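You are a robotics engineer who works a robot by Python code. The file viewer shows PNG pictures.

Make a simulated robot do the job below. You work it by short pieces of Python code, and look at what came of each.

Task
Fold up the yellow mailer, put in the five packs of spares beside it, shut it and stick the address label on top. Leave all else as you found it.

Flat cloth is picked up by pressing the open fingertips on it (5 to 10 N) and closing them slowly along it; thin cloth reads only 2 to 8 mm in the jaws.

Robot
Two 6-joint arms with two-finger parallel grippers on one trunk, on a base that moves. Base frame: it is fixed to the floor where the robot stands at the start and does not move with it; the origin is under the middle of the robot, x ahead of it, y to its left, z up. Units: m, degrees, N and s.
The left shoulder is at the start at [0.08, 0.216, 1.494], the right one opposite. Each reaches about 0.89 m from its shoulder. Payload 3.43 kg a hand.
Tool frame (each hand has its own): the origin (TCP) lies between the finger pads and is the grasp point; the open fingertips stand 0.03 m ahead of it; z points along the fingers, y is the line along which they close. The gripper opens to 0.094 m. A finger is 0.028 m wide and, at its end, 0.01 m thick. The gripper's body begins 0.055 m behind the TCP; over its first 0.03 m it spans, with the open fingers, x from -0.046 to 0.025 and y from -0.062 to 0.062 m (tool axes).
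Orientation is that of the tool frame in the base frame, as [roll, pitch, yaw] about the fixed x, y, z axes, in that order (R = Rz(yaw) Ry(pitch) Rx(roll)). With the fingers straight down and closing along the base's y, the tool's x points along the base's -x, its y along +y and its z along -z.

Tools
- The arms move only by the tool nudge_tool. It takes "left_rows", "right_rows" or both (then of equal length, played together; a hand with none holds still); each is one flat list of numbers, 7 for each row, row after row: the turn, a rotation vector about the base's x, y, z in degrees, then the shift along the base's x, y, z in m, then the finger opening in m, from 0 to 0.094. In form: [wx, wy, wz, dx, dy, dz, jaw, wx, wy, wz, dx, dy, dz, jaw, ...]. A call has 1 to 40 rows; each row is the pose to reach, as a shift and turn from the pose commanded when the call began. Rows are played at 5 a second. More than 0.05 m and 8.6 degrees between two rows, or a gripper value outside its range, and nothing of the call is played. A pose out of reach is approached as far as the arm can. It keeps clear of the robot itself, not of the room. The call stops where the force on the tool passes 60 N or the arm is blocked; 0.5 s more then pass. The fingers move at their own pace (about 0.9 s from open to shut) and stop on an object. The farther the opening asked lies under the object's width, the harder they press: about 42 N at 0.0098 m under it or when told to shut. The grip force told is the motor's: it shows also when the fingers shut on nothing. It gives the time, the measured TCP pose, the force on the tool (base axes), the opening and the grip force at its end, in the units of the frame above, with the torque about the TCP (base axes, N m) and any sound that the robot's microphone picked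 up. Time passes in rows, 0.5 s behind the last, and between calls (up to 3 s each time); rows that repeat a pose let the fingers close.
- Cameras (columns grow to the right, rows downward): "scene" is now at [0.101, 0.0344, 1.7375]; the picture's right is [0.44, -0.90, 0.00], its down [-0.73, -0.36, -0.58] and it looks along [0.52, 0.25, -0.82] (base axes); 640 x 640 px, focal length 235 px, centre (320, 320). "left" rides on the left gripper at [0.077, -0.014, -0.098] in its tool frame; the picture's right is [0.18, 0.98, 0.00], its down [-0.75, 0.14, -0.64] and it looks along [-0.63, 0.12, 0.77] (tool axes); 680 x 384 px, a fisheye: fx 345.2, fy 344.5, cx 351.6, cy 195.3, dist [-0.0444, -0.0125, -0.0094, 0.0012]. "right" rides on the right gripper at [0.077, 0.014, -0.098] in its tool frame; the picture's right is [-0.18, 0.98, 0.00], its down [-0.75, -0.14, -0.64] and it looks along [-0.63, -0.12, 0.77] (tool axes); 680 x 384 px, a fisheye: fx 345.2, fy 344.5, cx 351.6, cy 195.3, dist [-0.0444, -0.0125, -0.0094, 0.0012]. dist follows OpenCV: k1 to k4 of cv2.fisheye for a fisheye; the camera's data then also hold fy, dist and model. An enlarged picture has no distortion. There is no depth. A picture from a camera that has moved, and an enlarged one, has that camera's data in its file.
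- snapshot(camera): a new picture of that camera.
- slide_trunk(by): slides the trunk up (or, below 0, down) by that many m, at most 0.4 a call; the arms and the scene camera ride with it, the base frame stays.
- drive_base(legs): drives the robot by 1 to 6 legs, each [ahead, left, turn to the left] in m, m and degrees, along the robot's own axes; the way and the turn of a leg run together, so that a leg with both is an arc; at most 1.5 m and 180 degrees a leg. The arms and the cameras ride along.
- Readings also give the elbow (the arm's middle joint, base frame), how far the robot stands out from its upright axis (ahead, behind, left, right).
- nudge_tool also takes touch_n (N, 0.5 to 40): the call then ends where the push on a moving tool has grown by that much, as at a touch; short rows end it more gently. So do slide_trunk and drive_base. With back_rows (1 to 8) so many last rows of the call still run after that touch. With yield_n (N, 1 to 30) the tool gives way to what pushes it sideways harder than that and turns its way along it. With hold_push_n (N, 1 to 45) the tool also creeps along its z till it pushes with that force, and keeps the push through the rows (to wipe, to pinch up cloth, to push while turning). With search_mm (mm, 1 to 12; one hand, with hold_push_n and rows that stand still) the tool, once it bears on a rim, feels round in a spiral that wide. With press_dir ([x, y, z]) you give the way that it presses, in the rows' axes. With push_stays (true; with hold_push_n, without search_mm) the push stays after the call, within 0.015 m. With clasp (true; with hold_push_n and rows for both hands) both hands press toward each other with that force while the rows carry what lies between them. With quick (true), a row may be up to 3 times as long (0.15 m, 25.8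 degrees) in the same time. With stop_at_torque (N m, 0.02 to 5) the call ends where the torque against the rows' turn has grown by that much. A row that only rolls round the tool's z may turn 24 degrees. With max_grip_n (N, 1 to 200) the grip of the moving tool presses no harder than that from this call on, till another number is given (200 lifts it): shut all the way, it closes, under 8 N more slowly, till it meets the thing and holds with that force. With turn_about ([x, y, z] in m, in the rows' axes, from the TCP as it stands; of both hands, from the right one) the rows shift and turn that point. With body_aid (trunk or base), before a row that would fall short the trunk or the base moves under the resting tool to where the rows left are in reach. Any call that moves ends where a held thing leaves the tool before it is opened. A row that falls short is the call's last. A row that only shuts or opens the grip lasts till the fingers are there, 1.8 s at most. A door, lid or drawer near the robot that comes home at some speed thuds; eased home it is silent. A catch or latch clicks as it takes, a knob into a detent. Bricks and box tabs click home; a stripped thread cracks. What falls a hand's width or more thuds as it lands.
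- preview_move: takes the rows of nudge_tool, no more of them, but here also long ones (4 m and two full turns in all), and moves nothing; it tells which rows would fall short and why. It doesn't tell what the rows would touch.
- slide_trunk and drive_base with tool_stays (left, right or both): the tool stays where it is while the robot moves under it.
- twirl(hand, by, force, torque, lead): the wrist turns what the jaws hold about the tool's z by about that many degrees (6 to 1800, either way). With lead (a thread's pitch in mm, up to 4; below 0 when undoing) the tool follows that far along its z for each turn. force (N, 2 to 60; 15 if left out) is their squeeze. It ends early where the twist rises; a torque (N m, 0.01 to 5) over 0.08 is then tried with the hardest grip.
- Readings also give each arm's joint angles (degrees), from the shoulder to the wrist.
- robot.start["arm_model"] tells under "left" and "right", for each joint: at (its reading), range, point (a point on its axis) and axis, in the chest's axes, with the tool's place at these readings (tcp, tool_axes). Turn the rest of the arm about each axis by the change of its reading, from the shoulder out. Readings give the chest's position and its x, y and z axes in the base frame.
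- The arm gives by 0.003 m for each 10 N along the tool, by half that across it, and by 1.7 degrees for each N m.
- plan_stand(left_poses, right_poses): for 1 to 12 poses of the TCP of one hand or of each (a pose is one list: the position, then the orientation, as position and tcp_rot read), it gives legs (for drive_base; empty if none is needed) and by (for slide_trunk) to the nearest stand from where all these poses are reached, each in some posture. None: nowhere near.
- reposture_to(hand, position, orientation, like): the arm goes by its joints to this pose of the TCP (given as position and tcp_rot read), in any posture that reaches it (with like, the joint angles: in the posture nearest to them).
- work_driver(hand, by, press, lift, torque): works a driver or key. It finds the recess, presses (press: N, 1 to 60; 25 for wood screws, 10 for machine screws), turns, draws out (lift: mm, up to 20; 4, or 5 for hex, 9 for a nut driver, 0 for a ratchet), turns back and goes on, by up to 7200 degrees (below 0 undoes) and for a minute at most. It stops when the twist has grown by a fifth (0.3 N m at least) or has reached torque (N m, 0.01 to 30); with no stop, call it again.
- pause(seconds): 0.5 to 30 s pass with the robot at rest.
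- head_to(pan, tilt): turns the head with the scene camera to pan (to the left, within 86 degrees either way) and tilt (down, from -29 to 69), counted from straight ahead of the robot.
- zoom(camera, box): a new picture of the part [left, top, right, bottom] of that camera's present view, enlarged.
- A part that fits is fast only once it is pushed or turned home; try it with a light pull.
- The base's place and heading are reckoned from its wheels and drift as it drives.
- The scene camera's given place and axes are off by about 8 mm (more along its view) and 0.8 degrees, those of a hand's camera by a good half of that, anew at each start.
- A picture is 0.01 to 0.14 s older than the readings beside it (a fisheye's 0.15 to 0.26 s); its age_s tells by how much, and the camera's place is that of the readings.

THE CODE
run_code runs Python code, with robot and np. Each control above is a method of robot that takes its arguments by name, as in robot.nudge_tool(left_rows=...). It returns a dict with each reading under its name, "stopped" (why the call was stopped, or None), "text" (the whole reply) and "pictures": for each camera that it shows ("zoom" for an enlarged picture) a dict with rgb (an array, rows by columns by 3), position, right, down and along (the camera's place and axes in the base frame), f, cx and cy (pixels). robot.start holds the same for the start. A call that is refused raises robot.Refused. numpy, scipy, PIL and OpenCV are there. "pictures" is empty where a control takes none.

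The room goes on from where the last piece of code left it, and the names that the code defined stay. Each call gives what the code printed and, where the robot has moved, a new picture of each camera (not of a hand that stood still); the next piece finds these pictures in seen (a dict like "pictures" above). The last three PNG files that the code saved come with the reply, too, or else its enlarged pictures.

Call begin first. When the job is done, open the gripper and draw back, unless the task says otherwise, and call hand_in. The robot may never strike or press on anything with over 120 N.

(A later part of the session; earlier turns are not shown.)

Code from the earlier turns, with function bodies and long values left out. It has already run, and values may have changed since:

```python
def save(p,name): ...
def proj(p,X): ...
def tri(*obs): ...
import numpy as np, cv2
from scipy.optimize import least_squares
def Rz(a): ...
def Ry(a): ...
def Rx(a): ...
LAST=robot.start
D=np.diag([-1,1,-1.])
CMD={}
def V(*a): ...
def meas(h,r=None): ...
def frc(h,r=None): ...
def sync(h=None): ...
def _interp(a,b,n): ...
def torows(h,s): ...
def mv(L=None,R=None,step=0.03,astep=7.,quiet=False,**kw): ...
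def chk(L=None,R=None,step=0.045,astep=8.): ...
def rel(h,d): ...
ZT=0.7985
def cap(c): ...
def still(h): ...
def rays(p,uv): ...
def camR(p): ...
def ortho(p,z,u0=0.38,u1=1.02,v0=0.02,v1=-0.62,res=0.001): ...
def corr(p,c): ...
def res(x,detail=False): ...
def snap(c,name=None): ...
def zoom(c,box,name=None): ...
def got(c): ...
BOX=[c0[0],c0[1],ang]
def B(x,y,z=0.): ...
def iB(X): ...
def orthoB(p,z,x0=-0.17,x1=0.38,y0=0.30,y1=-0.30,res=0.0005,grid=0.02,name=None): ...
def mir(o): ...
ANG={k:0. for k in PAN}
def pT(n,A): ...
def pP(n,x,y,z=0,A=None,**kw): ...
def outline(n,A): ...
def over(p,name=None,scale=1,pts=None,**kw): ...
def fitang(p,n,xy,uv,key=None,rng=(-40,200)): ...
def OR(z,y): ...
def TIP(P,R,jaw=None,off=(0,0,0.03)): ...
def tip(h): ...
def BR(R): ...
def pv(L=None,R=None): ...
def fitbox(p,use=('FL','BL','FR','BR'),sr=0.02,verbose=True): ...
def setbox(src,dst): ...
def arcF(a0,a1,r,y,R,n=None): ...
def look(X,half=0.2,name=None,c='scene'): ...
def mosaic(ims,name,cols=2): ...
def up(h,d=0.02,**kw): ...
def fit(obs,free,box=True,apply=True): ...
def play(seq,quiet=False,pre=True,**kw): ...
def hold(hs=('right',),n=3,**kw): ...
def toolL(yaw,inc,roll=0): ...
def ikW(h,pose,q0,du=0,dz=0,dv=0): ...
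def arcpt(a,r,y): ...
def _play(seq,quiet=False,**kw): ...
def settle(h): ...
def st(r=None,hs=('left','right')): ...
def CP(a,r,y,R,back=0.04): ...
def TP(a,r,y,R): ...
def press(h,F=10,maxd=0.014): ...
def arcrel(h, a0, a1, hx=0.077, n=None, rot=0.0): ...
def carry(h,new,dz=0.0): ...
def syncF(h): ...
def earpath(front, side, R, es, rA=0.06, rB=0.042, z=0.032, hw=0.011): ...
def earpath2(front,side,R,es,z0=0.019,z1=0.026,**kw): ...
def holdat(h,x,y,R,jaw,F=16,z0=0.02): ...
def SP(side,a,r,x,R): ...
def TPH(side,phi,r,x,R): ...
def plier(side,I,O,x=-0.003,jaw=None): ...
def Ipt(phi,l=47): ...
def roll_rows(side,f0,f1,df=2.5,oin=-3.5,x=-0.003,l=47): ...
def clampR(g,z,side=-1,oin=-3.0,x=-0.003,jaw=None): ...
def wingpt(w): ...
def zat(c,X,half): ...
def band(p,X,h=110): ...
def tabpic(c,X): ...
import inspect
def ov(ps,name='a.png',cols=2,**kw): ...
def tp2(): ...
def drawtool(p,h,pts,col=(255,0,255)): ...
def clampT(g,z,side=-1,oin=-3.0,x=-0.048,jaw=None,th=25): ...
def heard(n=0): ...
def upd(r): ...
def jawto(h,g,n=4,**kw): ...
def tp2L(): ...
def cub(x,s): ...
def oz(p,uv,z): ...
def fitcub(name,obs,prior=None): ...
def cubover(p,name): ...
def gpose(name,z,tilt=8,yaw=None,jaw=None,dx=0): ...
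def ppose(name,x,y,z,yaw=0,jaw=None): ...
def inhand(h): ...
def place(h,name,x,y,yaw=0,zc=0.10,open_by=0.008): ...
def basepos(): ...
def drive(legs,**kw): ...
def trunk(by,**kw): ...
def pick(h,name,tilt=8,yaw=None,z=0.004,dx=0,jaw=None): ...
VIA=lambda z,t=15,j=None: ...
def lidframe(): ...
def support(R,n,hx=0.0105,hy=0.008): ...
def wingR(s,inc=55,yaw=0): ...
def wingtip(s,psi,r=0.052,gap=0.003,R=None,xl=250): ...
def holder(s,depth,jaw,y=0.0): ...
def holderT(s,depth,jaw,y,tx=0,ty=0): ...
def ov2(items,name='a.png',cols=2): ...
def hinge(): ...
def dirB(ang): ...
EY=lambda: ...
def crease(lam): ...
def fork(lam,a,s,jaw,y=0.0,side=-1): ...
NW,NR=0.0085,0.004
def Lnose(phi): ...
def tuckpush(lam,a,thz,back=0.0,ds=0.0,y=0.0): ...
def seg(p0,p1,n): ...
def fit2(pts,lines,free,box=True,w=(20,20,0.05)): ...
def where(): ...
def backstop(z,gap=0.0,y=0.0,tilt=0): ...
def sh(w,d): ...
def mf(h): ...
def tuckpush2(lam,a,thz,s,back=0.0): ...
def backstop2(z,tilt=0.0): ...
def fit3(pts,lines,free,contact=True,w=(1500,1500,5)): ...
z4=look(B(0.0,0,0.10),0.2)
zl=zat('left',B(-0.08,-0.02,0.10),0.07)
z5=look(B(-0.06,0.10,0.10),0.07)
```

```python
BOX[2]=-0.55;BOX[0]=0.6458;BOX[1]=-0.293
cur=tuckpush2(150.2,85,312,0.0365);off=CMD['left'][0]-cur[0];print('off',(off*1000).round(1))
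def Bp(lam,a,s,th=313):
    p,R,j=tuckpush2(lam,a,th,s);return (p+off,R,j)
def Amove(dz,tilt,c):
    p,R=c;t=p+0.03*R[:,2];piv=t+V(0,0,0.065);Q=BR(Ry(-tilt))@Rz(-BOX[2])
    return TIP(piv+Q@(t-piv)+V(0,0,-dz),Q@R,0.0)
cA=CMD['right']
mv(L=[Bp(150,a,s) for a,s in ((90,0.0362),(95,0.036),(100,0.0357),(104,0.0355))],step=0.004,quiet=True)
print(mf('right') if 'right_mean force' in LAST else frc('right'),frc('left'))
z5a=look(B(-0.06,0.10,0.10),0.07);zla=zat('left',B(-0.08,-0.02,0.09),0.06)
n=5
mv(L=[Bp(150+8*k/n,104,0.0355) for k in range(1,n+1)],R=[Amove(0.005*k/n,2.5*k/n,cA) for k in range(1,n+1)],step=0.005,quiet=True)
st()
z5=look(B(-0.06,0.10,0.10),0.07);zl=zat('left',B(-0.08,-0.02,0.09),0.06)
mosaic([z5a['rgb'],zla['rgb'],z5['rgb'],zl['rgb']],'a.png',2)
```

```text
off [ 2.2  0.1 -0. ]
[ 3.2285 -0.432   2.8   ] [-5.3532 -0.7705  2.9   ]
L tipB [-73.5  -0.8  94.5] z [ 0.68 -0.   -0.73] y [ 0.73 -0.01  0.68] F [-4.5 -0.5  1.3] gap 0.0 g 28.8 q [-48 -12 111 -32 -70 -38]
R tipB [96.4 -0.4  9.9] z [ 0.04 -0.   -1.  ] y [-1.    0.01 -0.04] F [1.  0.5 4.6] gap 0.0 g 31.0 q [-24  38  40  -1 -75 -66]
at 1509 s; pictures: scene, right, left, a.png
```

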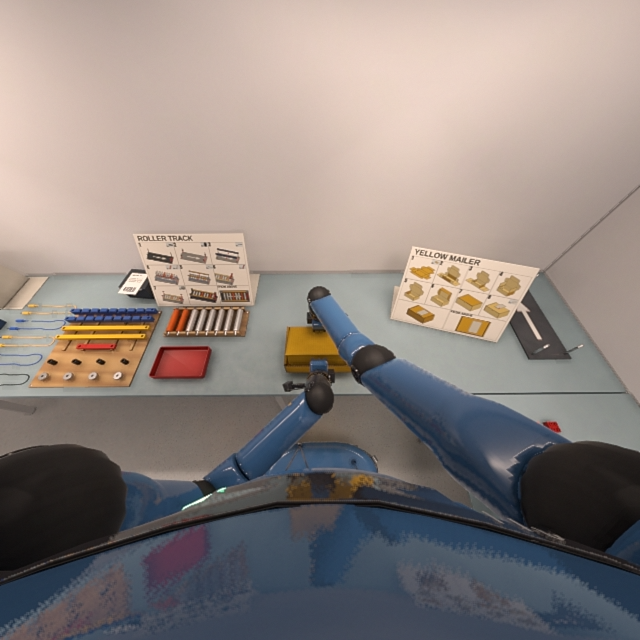

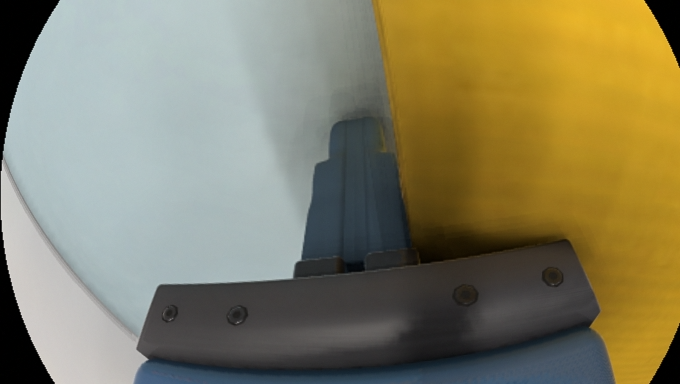

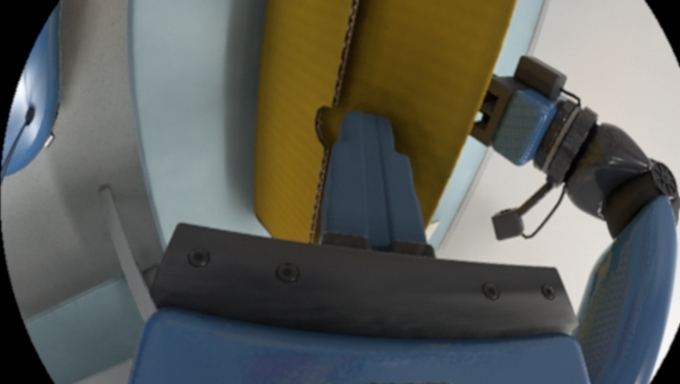

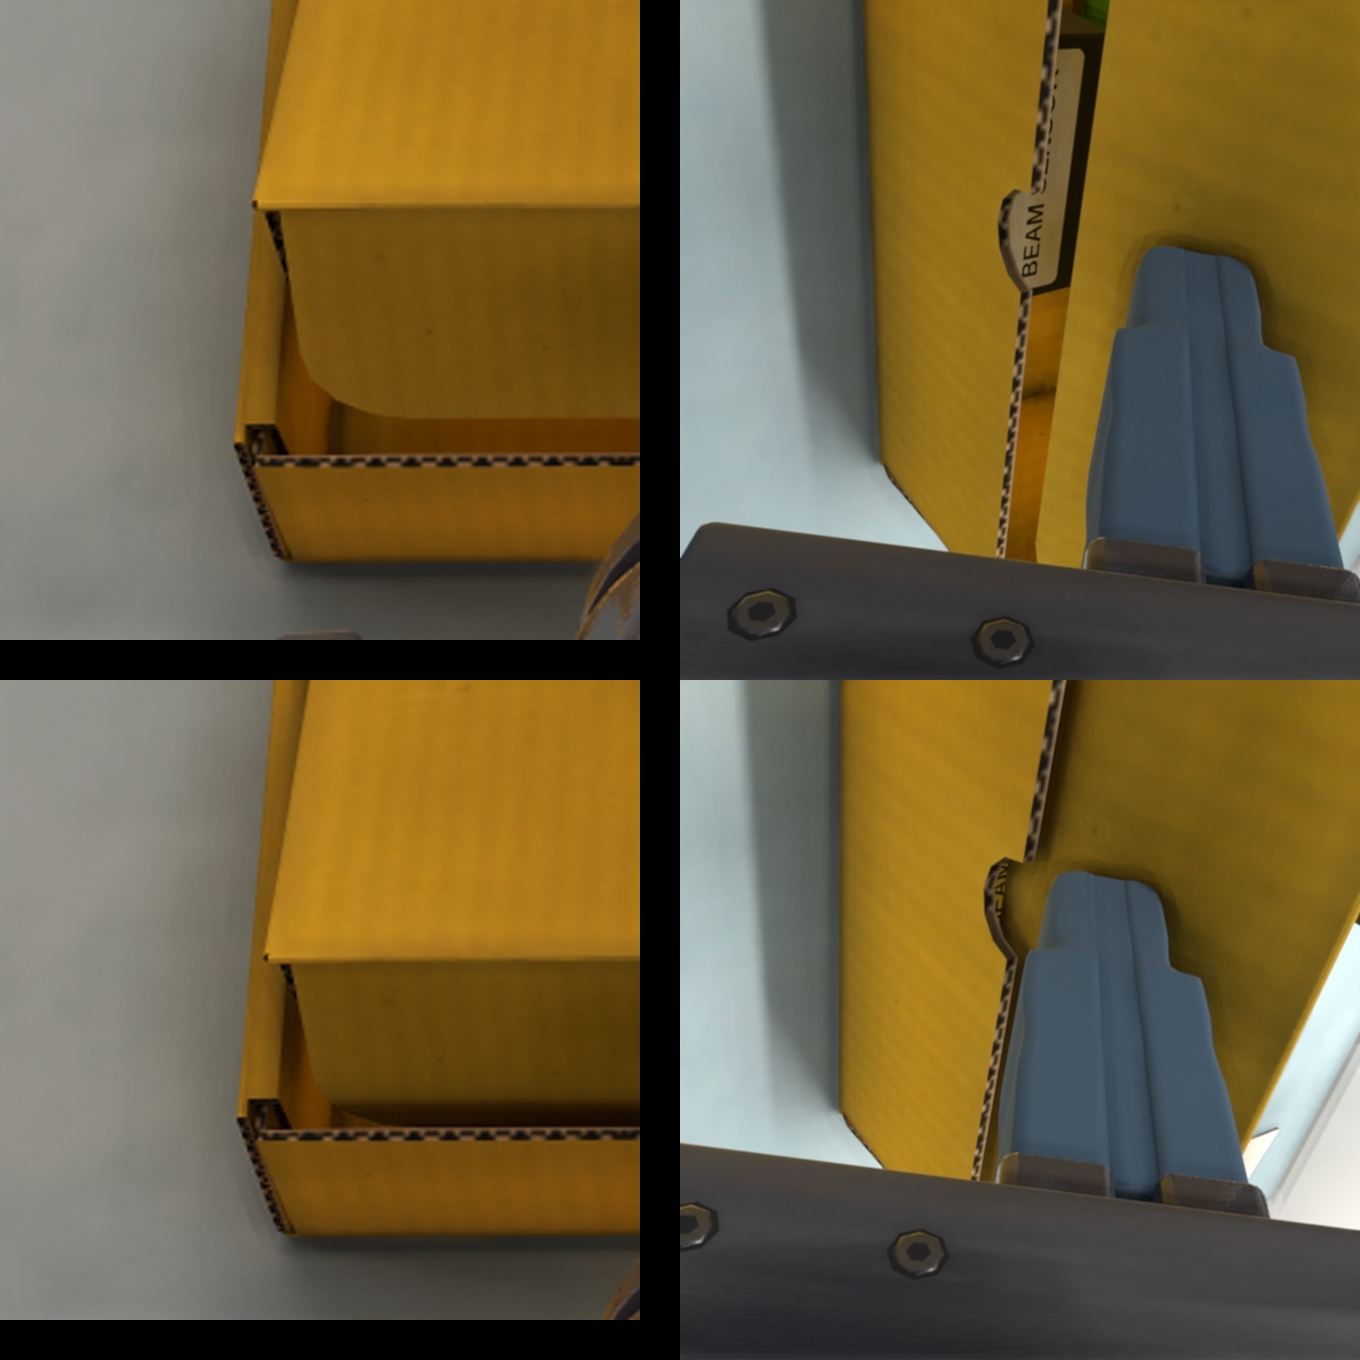

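```python
mv(L=[(rel('left',[-0.014,0,0.001]),None)],step=0.004,quiet=True)
z5a=look(B(-0.06,0.10,0.10),0.07)
def lidpush(lam,r=0.132,back=0.0,thz=295,y=0.0):
    nin=dirB(lam+90);phi=lam+90-thz
    c=hinge()+r*dirB(lam)-(0.0035+back)*nin+y*EY()
    sup=dirB(thz+90)*(NW-NR)*np.tanh(phi/8)-dirB(thz)*NR+NR*nin
    z=dirB(thz);x=EY();R=np.c_[x,np.cross(z,x),z]
    return TIP(c-sup,R,0.0)
mv(L=[(rel('left',[-0.005,0,0.06]),None),lidpush(157,back=0.016)],step=0.02,quiet=True)
mv(L=[lidpush(l) for l in (157,160,163,166,169)],step=0.004,quiet=True);hold(('left','right'),2);st()
z5=look(B(-0.06,0.10,0.10),0.07);z4=look(B(0,0,0.08),0.18)
mosaic([z5a['rgb'],z5['rgb'],z4['rgb']],'a.png',2)
```

```text
Traceback (most recent call last):
  File "code180", line 9, in <module>
    mv(L=[(rel('left',[-0.005,0,0.06]),None),lidpush(157,back=0.016)],step=0.02,quiet=True)
    ~~^^^^^^^^^^^^^^^^^^^^^^^^^^^^^^^^^^^^^^^^^^^^^^^^^^^^^^^^^^^^^^^^^^^^^^^^^^^^^^^^^^^^^
  File "code30", line 8, in play
    if 'fall short' in t: raise RuntimeError(t)
                          ^^^^^^^^^^^^^^^^^^^^^
RuntimeError: left hand would fall short: row 7, 8 (row 7: the arm would meet the other arm; short by 0.009 m and 3.0 degrees; the last pose is in reach with the trunk moved by 0.05 m; with body_aid the robot looks for a place from which the rows are in reach)
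at 1511 s; pictures: scene, left, 2008_zoom.png
```

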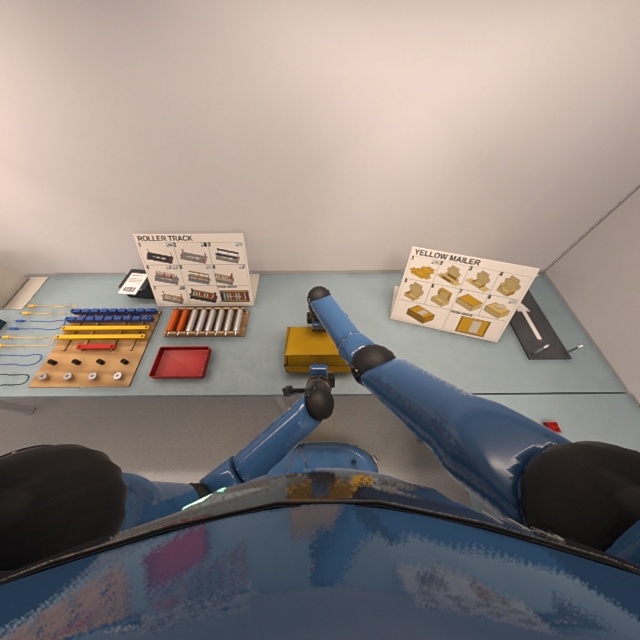

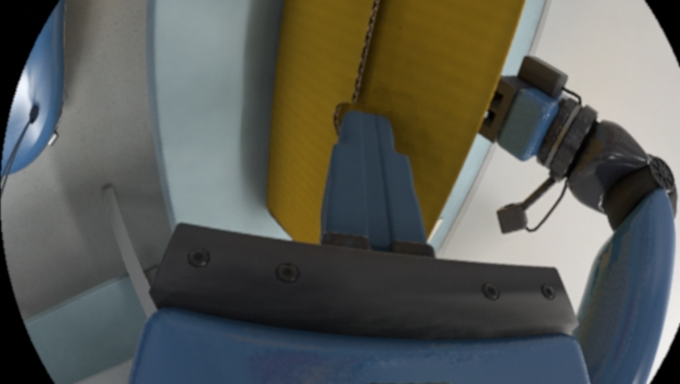

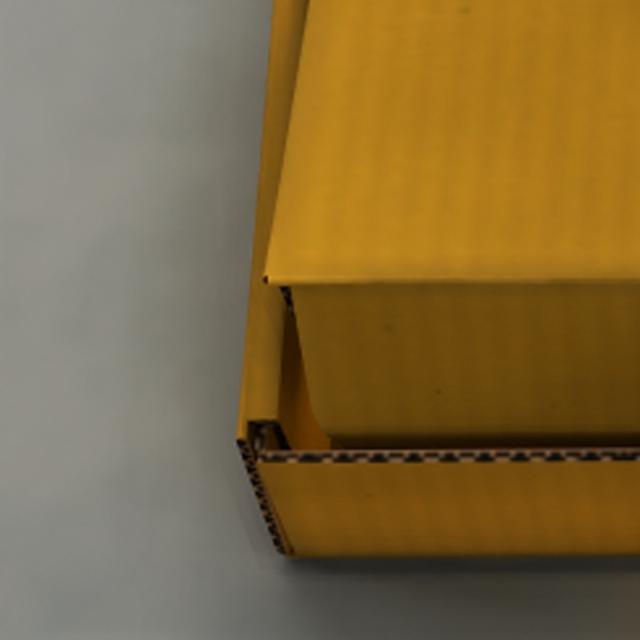

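```python
kw=dict(thz=312,y=0.03)
mv(L=[(rel('left',[-0.005,0.02,0.06]),None),lidpush(157,back=0.016,**kw)],step=0.02,quiet=True)
mv(L=[lidpush(l,**kw) for l in (157,160,163,166,169)],step=0.004,quiet=True);hold(('left','right'),2);st()
z5=look(B(-0.06,0.10,0.10),0.07);z4=look(B(0,0,0.08),0.18)
mosaic([z5['rgb'],z4['rgb']],'a.png',2)
```

```text
L tipB [-45.5  30.5 108.3] z [ 0.67 -0.01 -0.74] y [ 0.74 -0.01  0.67] F [ 1.  -0.2  1.8] gap 0.0 g 29.2 q [-40 -12 114 -27 -69 -48]
R tipB [96.3 -1.7  6.4] z [ 0.04 -0.   -1.  ] y [-1.    0.01 -0.04] F [-1.4 -0.4  0.3] gap 0.0 g 30.5 q [-24  37  40  -1 -74 -66]
at 1516 s; pictures: scene, left, a.png
```

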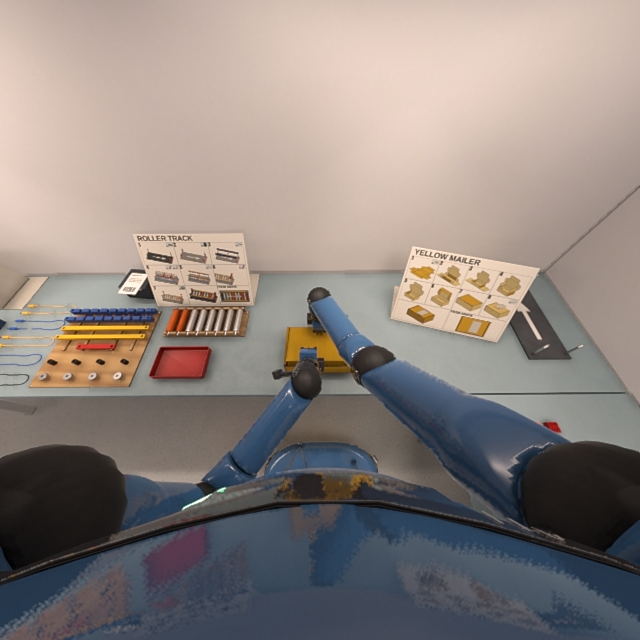

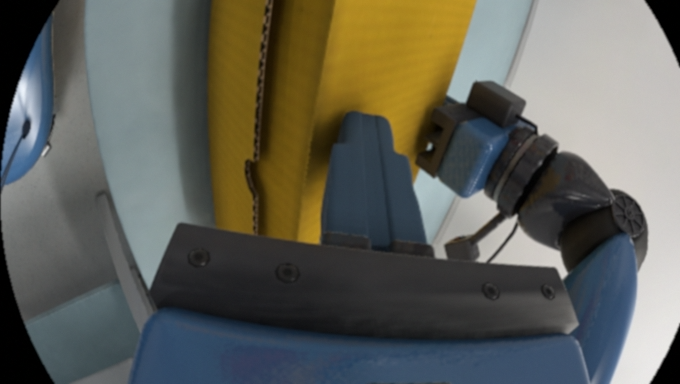

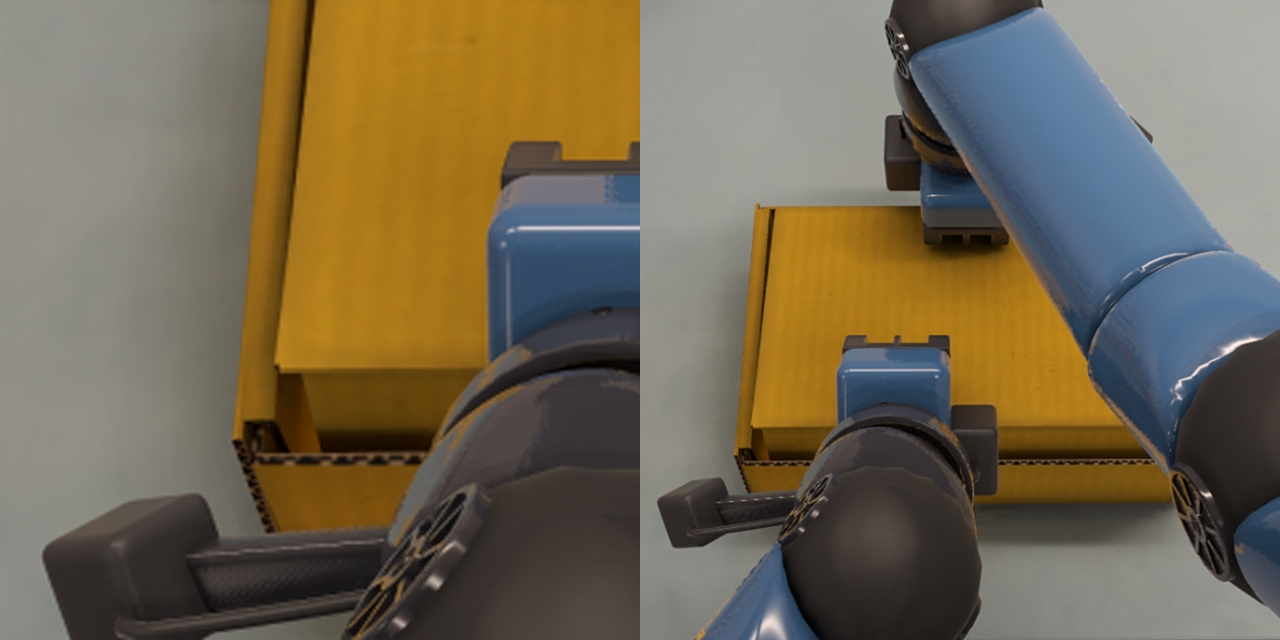

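```python
for l in (172,175,177,179,180,181):
    mv(L=lidpush(l,**kw),step=0.003,quiet=True);hold(('left',),3);print(l,(iB(tip('left'))*1000).round(1),mf('left'))
    if mf('left')[2]>7: break
mv(R=[(rel('right',[0.008,0,0.01]),None),backstop(0.11,0.012,0,tilt=3),TIP(B(0.06,-0.20,0.15),BR(Rx(20)@Ry(-15)@Rz(45)@D),0.05),TIP(B(-0.04,-0.22,0.10),BR(Rx(50)@Ry(-15)@D),0.07)],quiet=True)
hold(('left','right'),2);st()
z4=look(B(0,0,0.08),0.18);zr=zat('right',B(-0.03,-0.08,0.07),0.09)
ANG.update(lid=90,tuck=90)
ov([z4,zr],'a.png',2)
```

```text
172 [-45.   29.3 102.1] [0.74 0.29 1.35]
175 [-46.7  30.3  94.6] [ 0.76 -0.25  0.98]
177 [-48.5  30.3  89.9] [-0.04 -0.51  0.72]
179 [-48.4  30.2  85.8] [-0.26  0.07  0.82]
180 [-48.4  29.   82.5] [-0.17 -0.11  0.64]
181 [-49.3  29.   81.9] [-0.09  0.37  2.47]
L tipB [-49.3  29.   81.9] z [ 0.67 -0.   -0.74] y [ 0.74 -0.01  0.67] F [0.6 0.1 3.5] gap 0.0 g 28.6 q [-40 -13 109 -29 -65 -45]
R tipB [ -40.1 -222.7  100.5] z [ 0.27  0.74 -0.62] y [0.01 0.64 0.77] F [ 0.3 -0.4 -0.8] gap 0.0698 g 0.1 q [  29    0   95   52 -100  -14]
at 1530 s; pictures: scene, right, left, a.png
```

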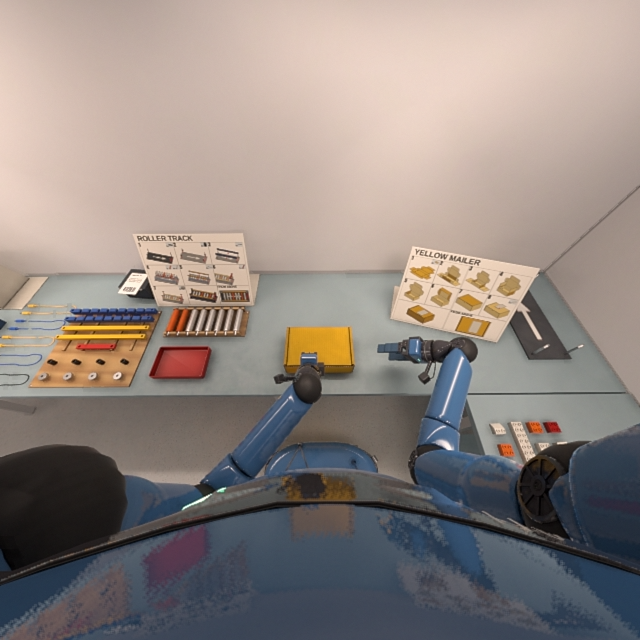

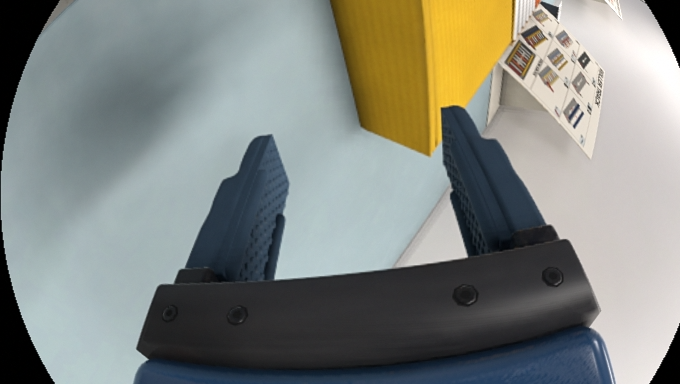

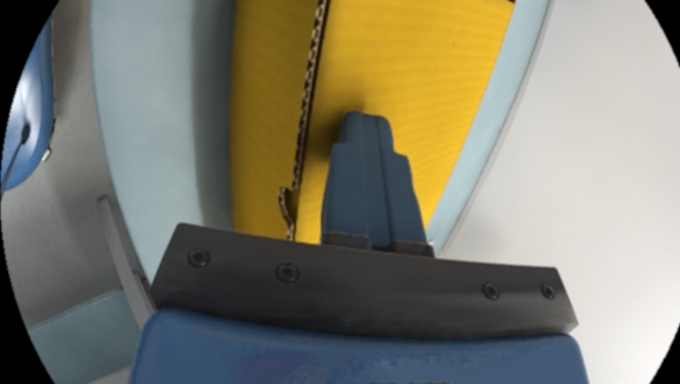

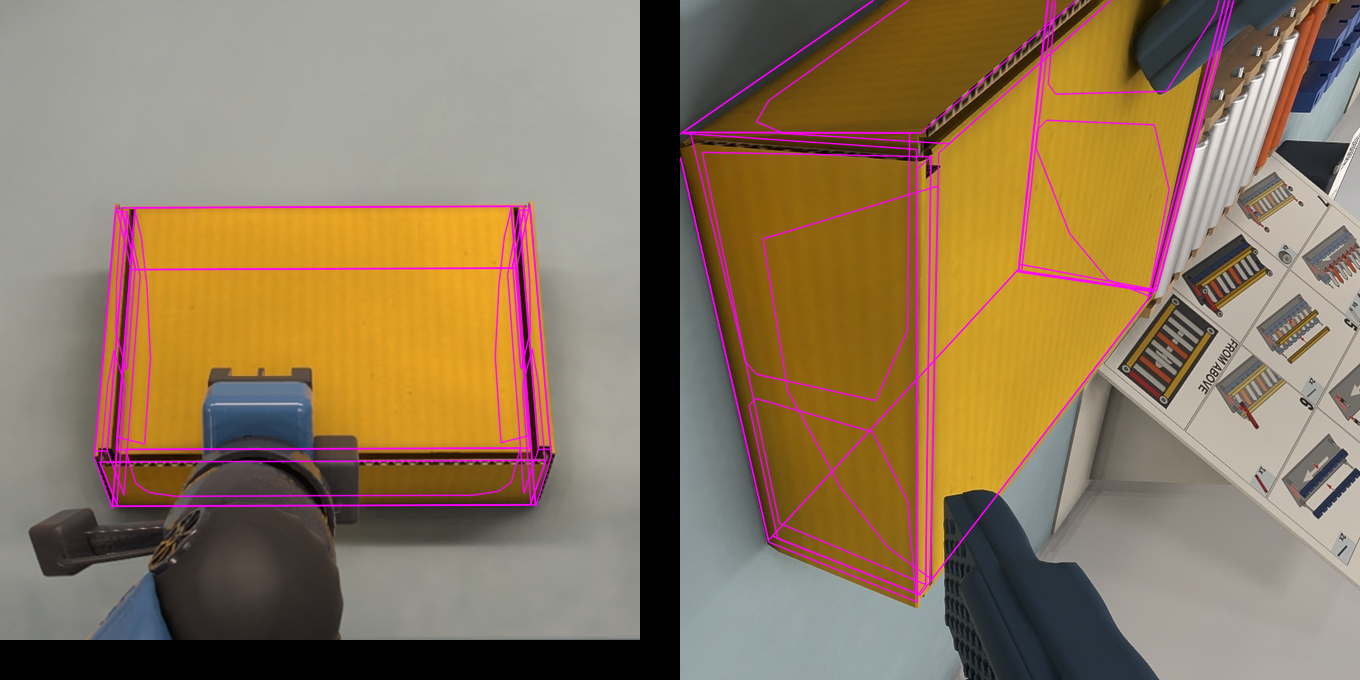

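```python
upd(robot.pause(seconds=30));print(mf('left'))
za=zat('right',B(-0.06,-0.09,0.075),0.05)
mv(L=lidpush(180,back=0.012,**kw),step=0.002,quiet=True);mv(L=lidpush(180,back=0.05,**kw),quiet=True);hold(('left',),3)
zb_=zat('right',B(-0.06,-0.09,0.075),0.05)
upd(robot.pause(seconds=20))
zc=zat('right',B(-0.06,-0.09,0.075),0.05);zl=zat('left',B(-0.07,0.0,0.075),0.07)
mosaic([za['rgb'],zb_['rgb'],zc['rgb'],zl['rgb']],'a.png',2)
```

```text
[0.17 0.22 2.88]
at 1583 s; pictures: scene, left, a.png
```

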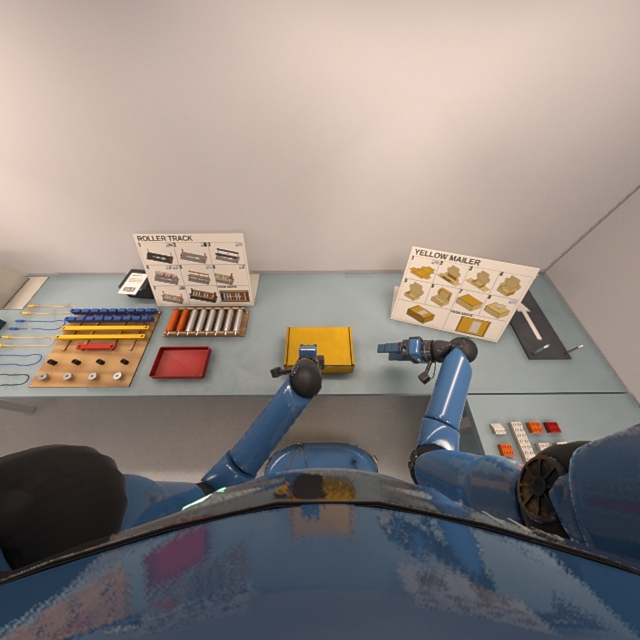

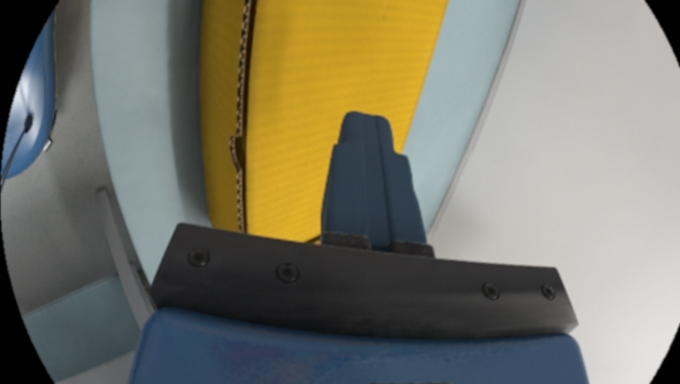

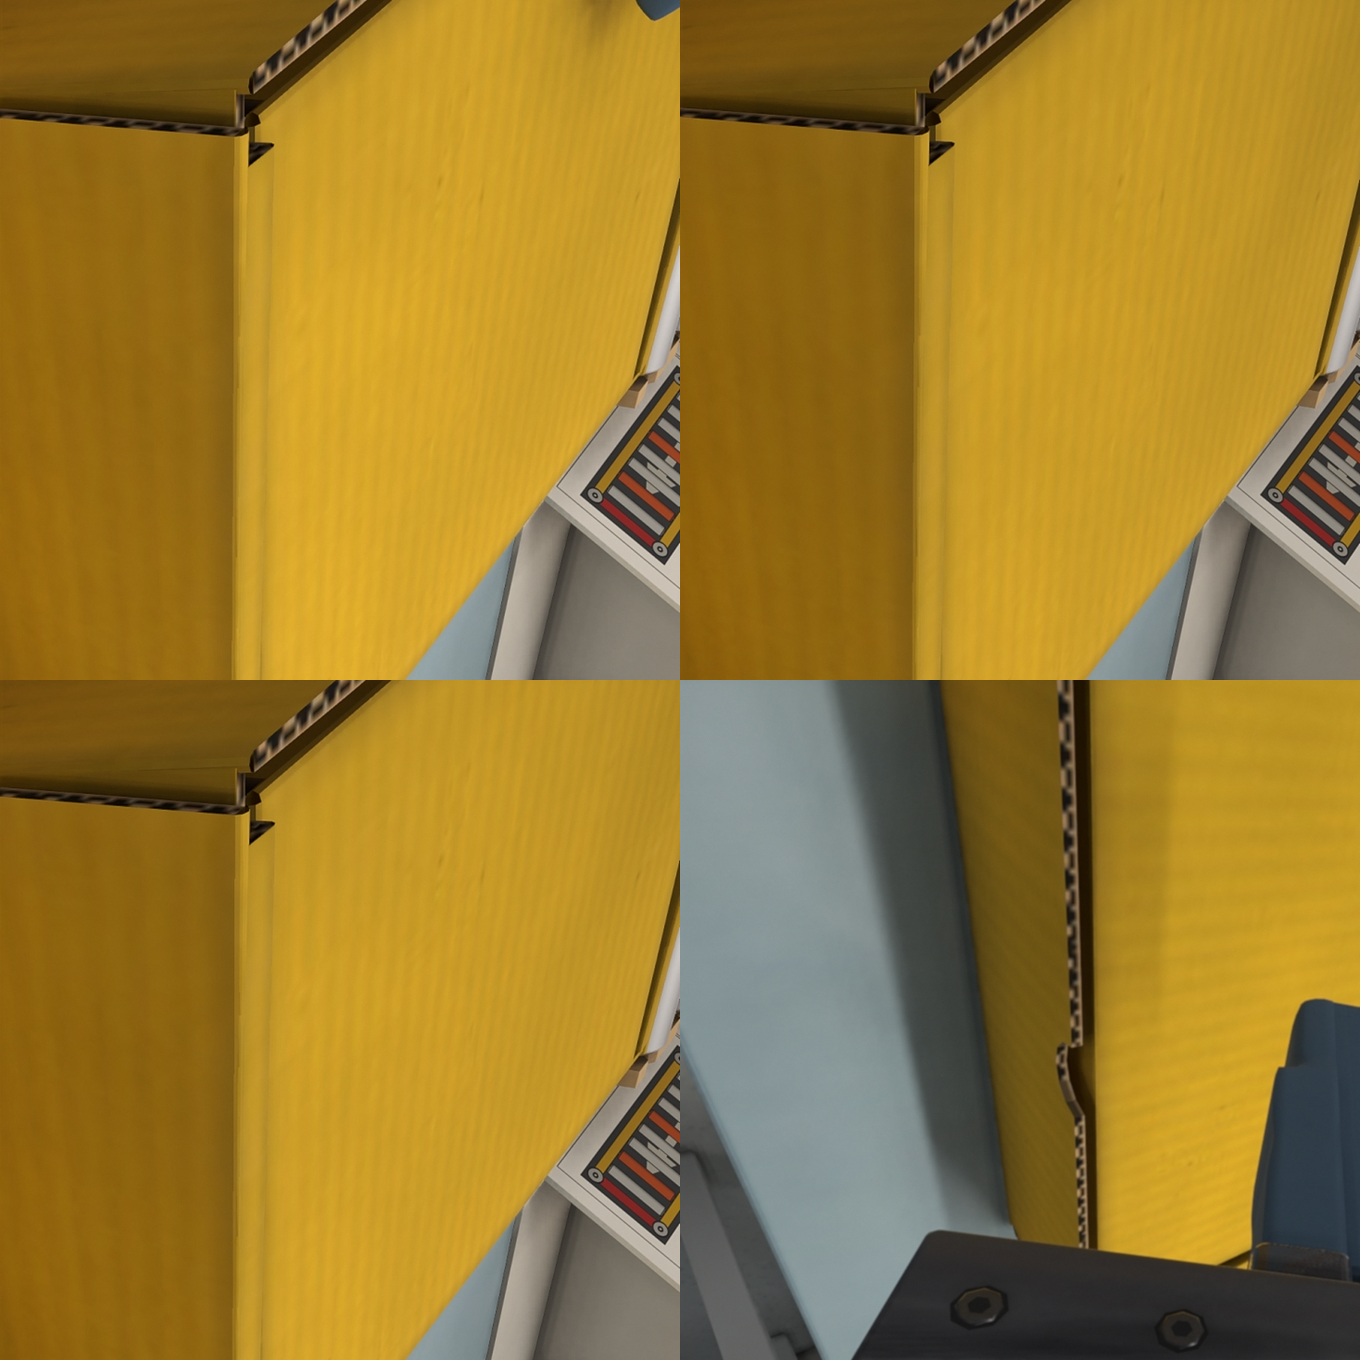

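```python
mv(L=TIP(V(0.56,-0.05,ZT+0.20),Ry(-30)@D,0.05),R=TIP(V(0.56,-0.60,ZT+0.17),Ry(-25)@D,0.05),quiet=True)
trunk(0.08)
hold(('left','right'),2)
s=snap('scene')
z1=look(V(0.75,-0.90,ZT+0.07),0.13)
z2=look(V(0.98,0.52,ZT+0.05),0.14)
z3=look(V(0.85,0.45,ZT+0.05),0.45)
z4=look(B(0,0,0.08),0.18)
mosaic([z1['rgb'],z2['rgb'],z3['rgb'],z4['rgb']],'a.png',2)
```

```text
None
chest [0.2625, -0.2032, 1.493]
at 1589 s; pictures: scene, right, left, a.png
```

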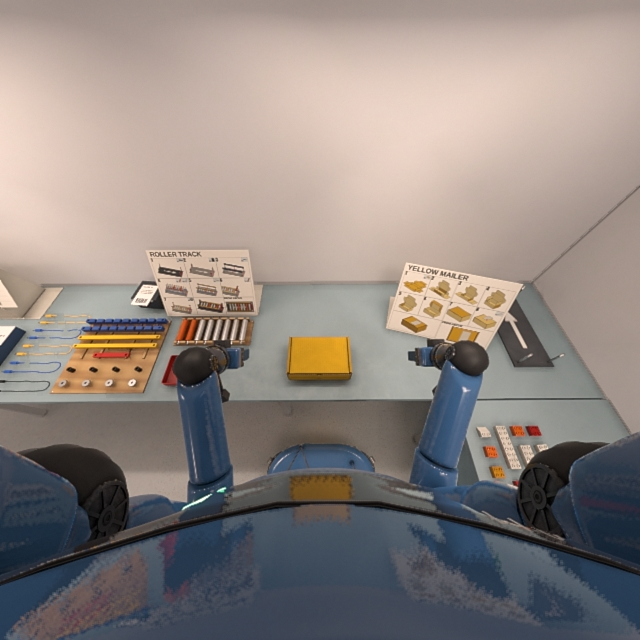

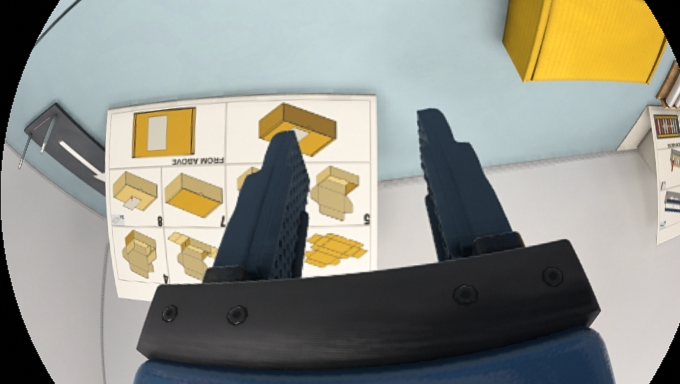

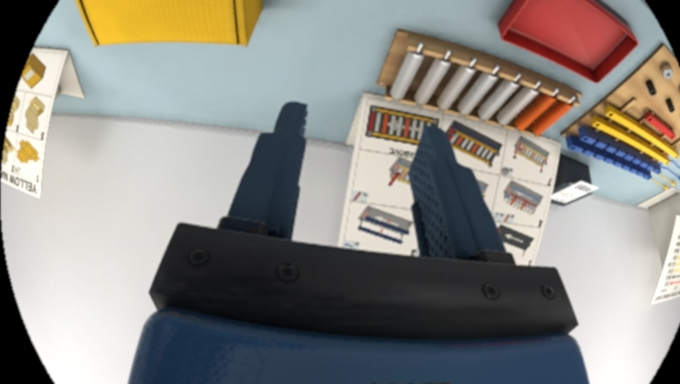

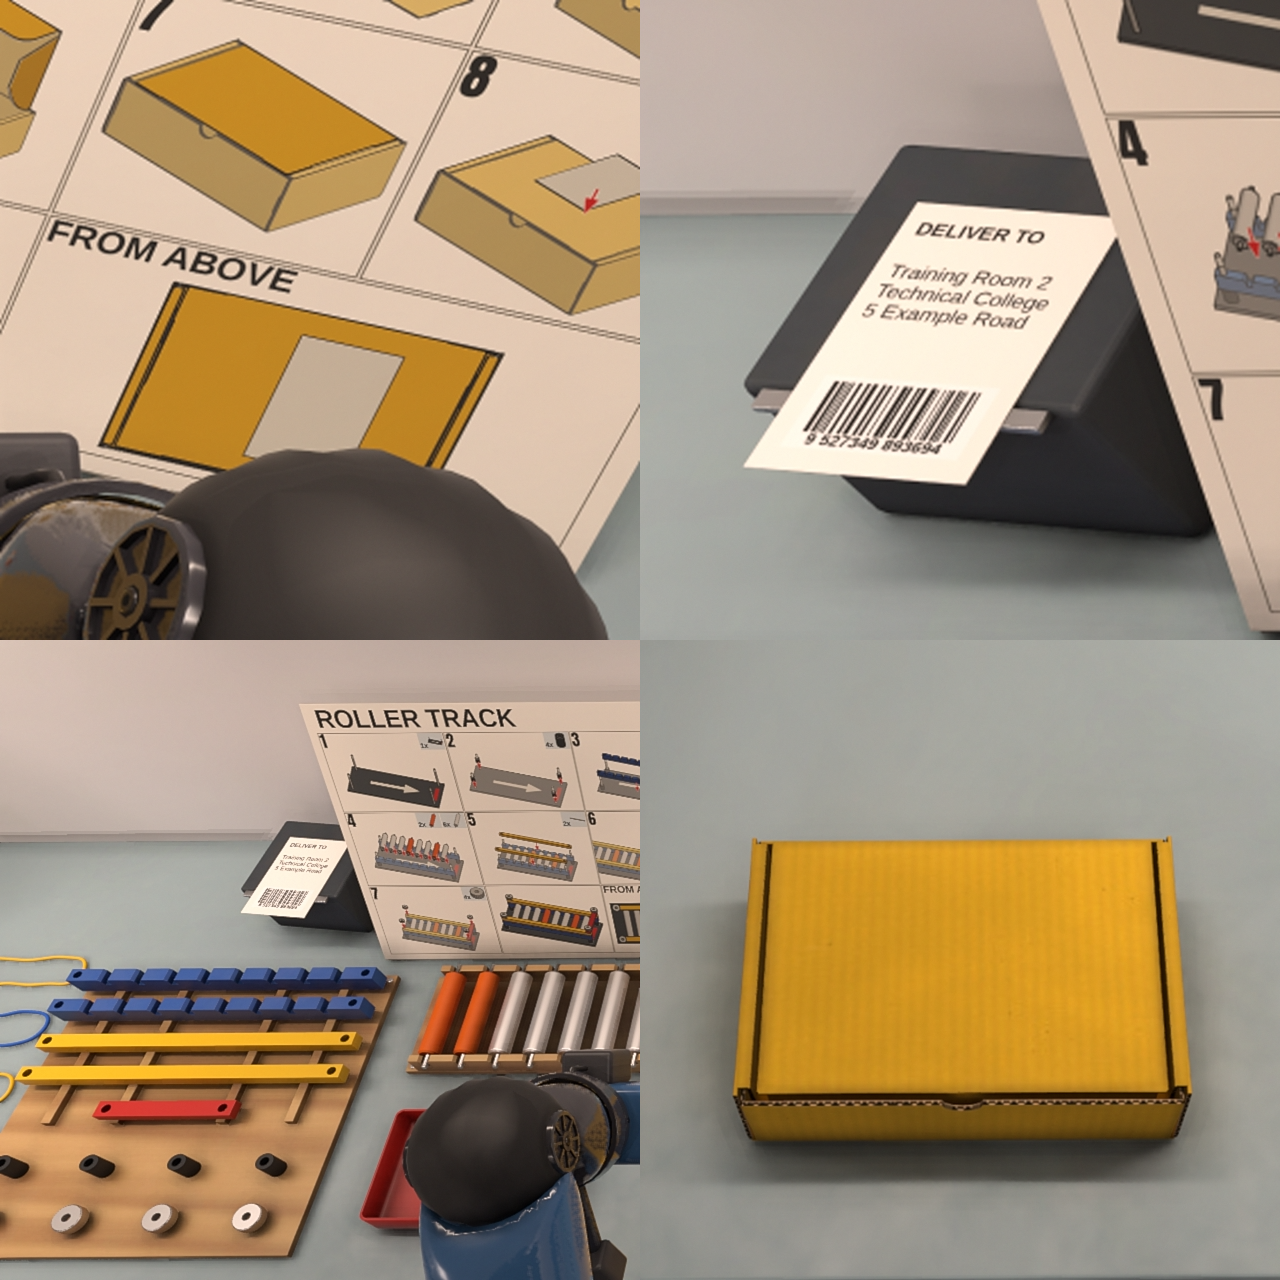

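```python
zlab0=z2
zc=zoom('right',[120,95,210,175]);zl=zoom('left',[540,140,620,220])
mosaic([zc['rgb'],zl['rgb']],'a.png',2);zlab1=zl
```

```text
at 1589 s; pictures: a.png
```

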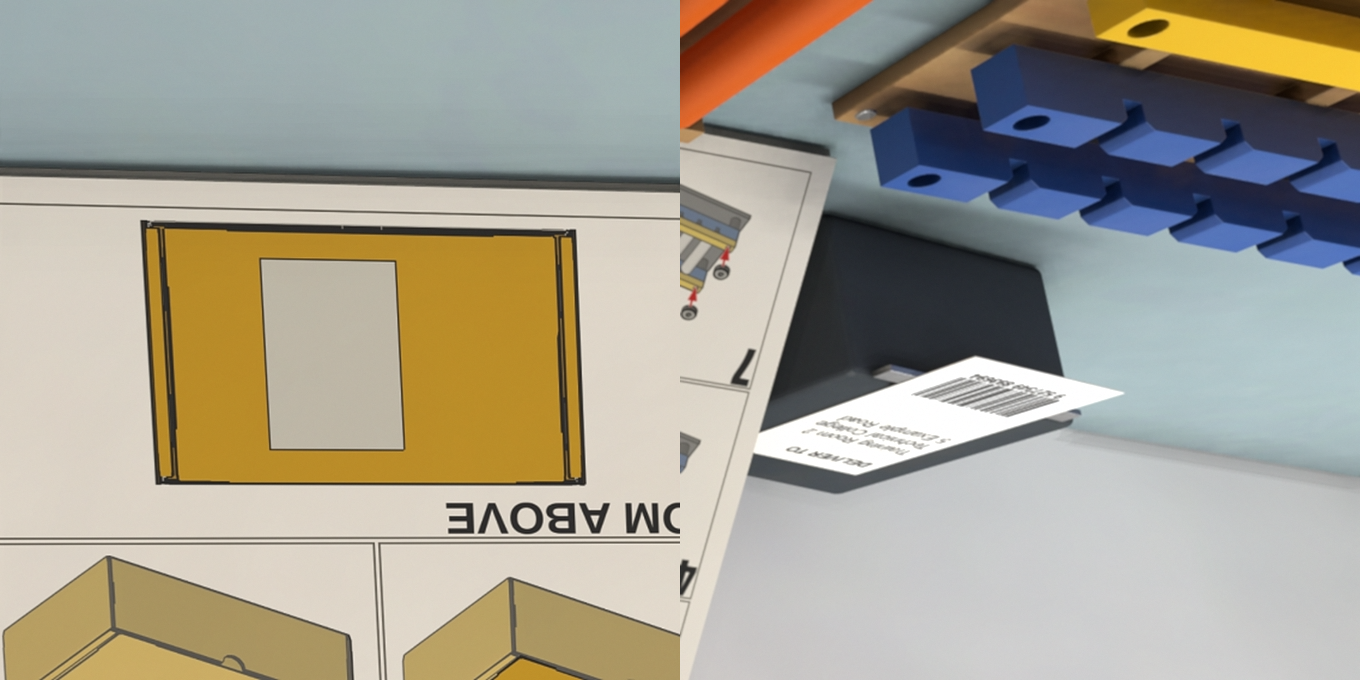

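```python
Hh=cv2.getPerspectiveTransform(np.float32([(141,220),(576,230),(585,485),(157,484)]),np.float32([(-79.5,-122.5),(-79.5,122.5),(79.5,122.5),(79.5,-122.5)]))
print(cv2.perspectiveTransform(np.float32([[(260,258),(396,261),(405,450),(270,449)]]),Hh).round(1))
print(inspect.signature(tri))
def tri2(obs):
    A=np.zeros((3,3));b=np.zeros(3);ls=[]
    for p,uv in obs:
        o=np.array(p['position']);q=oz(p,uv,0.5)[:3];d=(q-o)/np.linalg.norm(q-o);M=np.eye(3)-np.outer(d,d);A+=M;b+=M@o;ls.append((o,M))
    X=np.linalg.solve(A,b);return X,max(np.linalg.norm(M@(X-o)) for o,M in ls)
for n,a,b in (('BL',(103,467),(445,393)),('BR',(327,485),(296,356)),('TL',(277,202),(176,476)),('dispTL',(263,146),(152,493)),('dispFLbot',(243,513),(360,266))):
    X,e=tri2([(zlab0,a),(zlab1,b)]);print(n,(X-V(0,0,ZT)).round(4),round(e,4))
print('card corner',oz(z3,(388,318),ZT+0.003))
```

```text
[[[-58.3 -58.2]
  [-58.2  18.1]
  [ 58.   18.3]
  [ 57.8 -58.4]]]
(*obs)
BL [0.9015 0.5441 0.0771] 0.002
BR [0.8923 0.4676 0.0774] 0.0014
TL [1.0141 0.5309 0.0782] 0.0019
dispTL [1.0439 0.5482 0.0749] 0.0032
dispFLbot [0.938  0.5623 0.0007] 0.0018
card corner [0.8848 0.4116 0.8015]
at 1589 s; pictures: none, as the robot has not moved
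```

```python
upd(robot.head_to(pan=70,tilt=60));s1=snap('scene')
upd(robot.head_to(pan=0,tilt=58))
save(s1,'a.png')
```

```text
at 1593 s; pictures: scene, a.png
```

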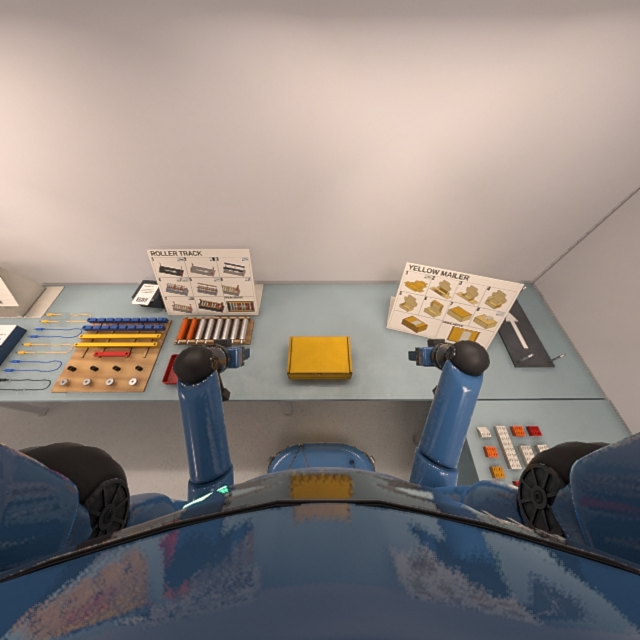

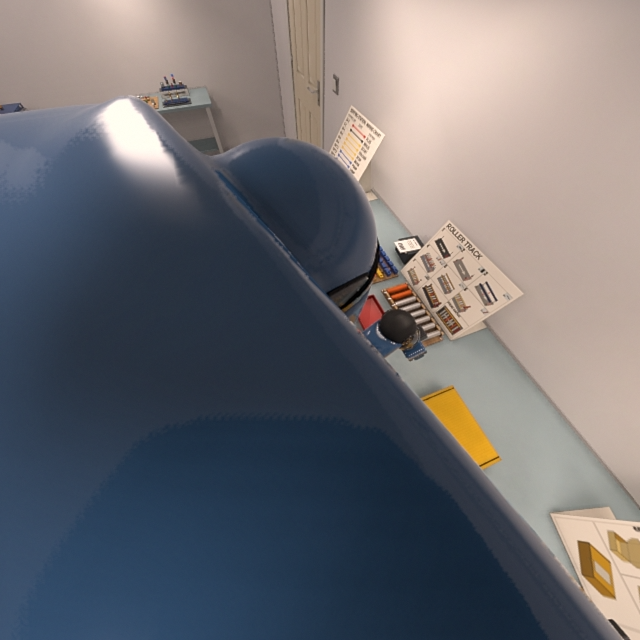

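```python
BOXH=list(BOX);print(BOXH)
hold(('left','right'),1);sync()
drive([[0,0.60,0]]);st()
z2=look(V(0.96,0.50,ZT+0.07),0.12);z3=look(V(0.80,0.5,ZT+0.03),0.32)
mosaic([z2['rgb'],z3['rgb']],'a.png',2)
```

```text
[0.6458, -0.293, -0.55]
None
base [ 0.15   0.306 -0.1  ] [0.0045, 0.3412, 1.4936]
L tipB [-92.5 845.3 277.5] z [ 0.5  -0.   -0.86] y [0. 1. 0.] F [0.2 1.  1.3] gap 0.0504 g 0.0 q [  9 -17 140   4 -94  -7]
R tipB [-86.8 295.  251.9] z [ 0.42 -0.   -0.91] y [-0.  1. -0.] F [ 0.  -0.2  0.1] gap 0.0499 g 0.1 q [ 20 -13 134   9 -97 -18]
at 1598 s; pictures: scene, right, left, a.png
```

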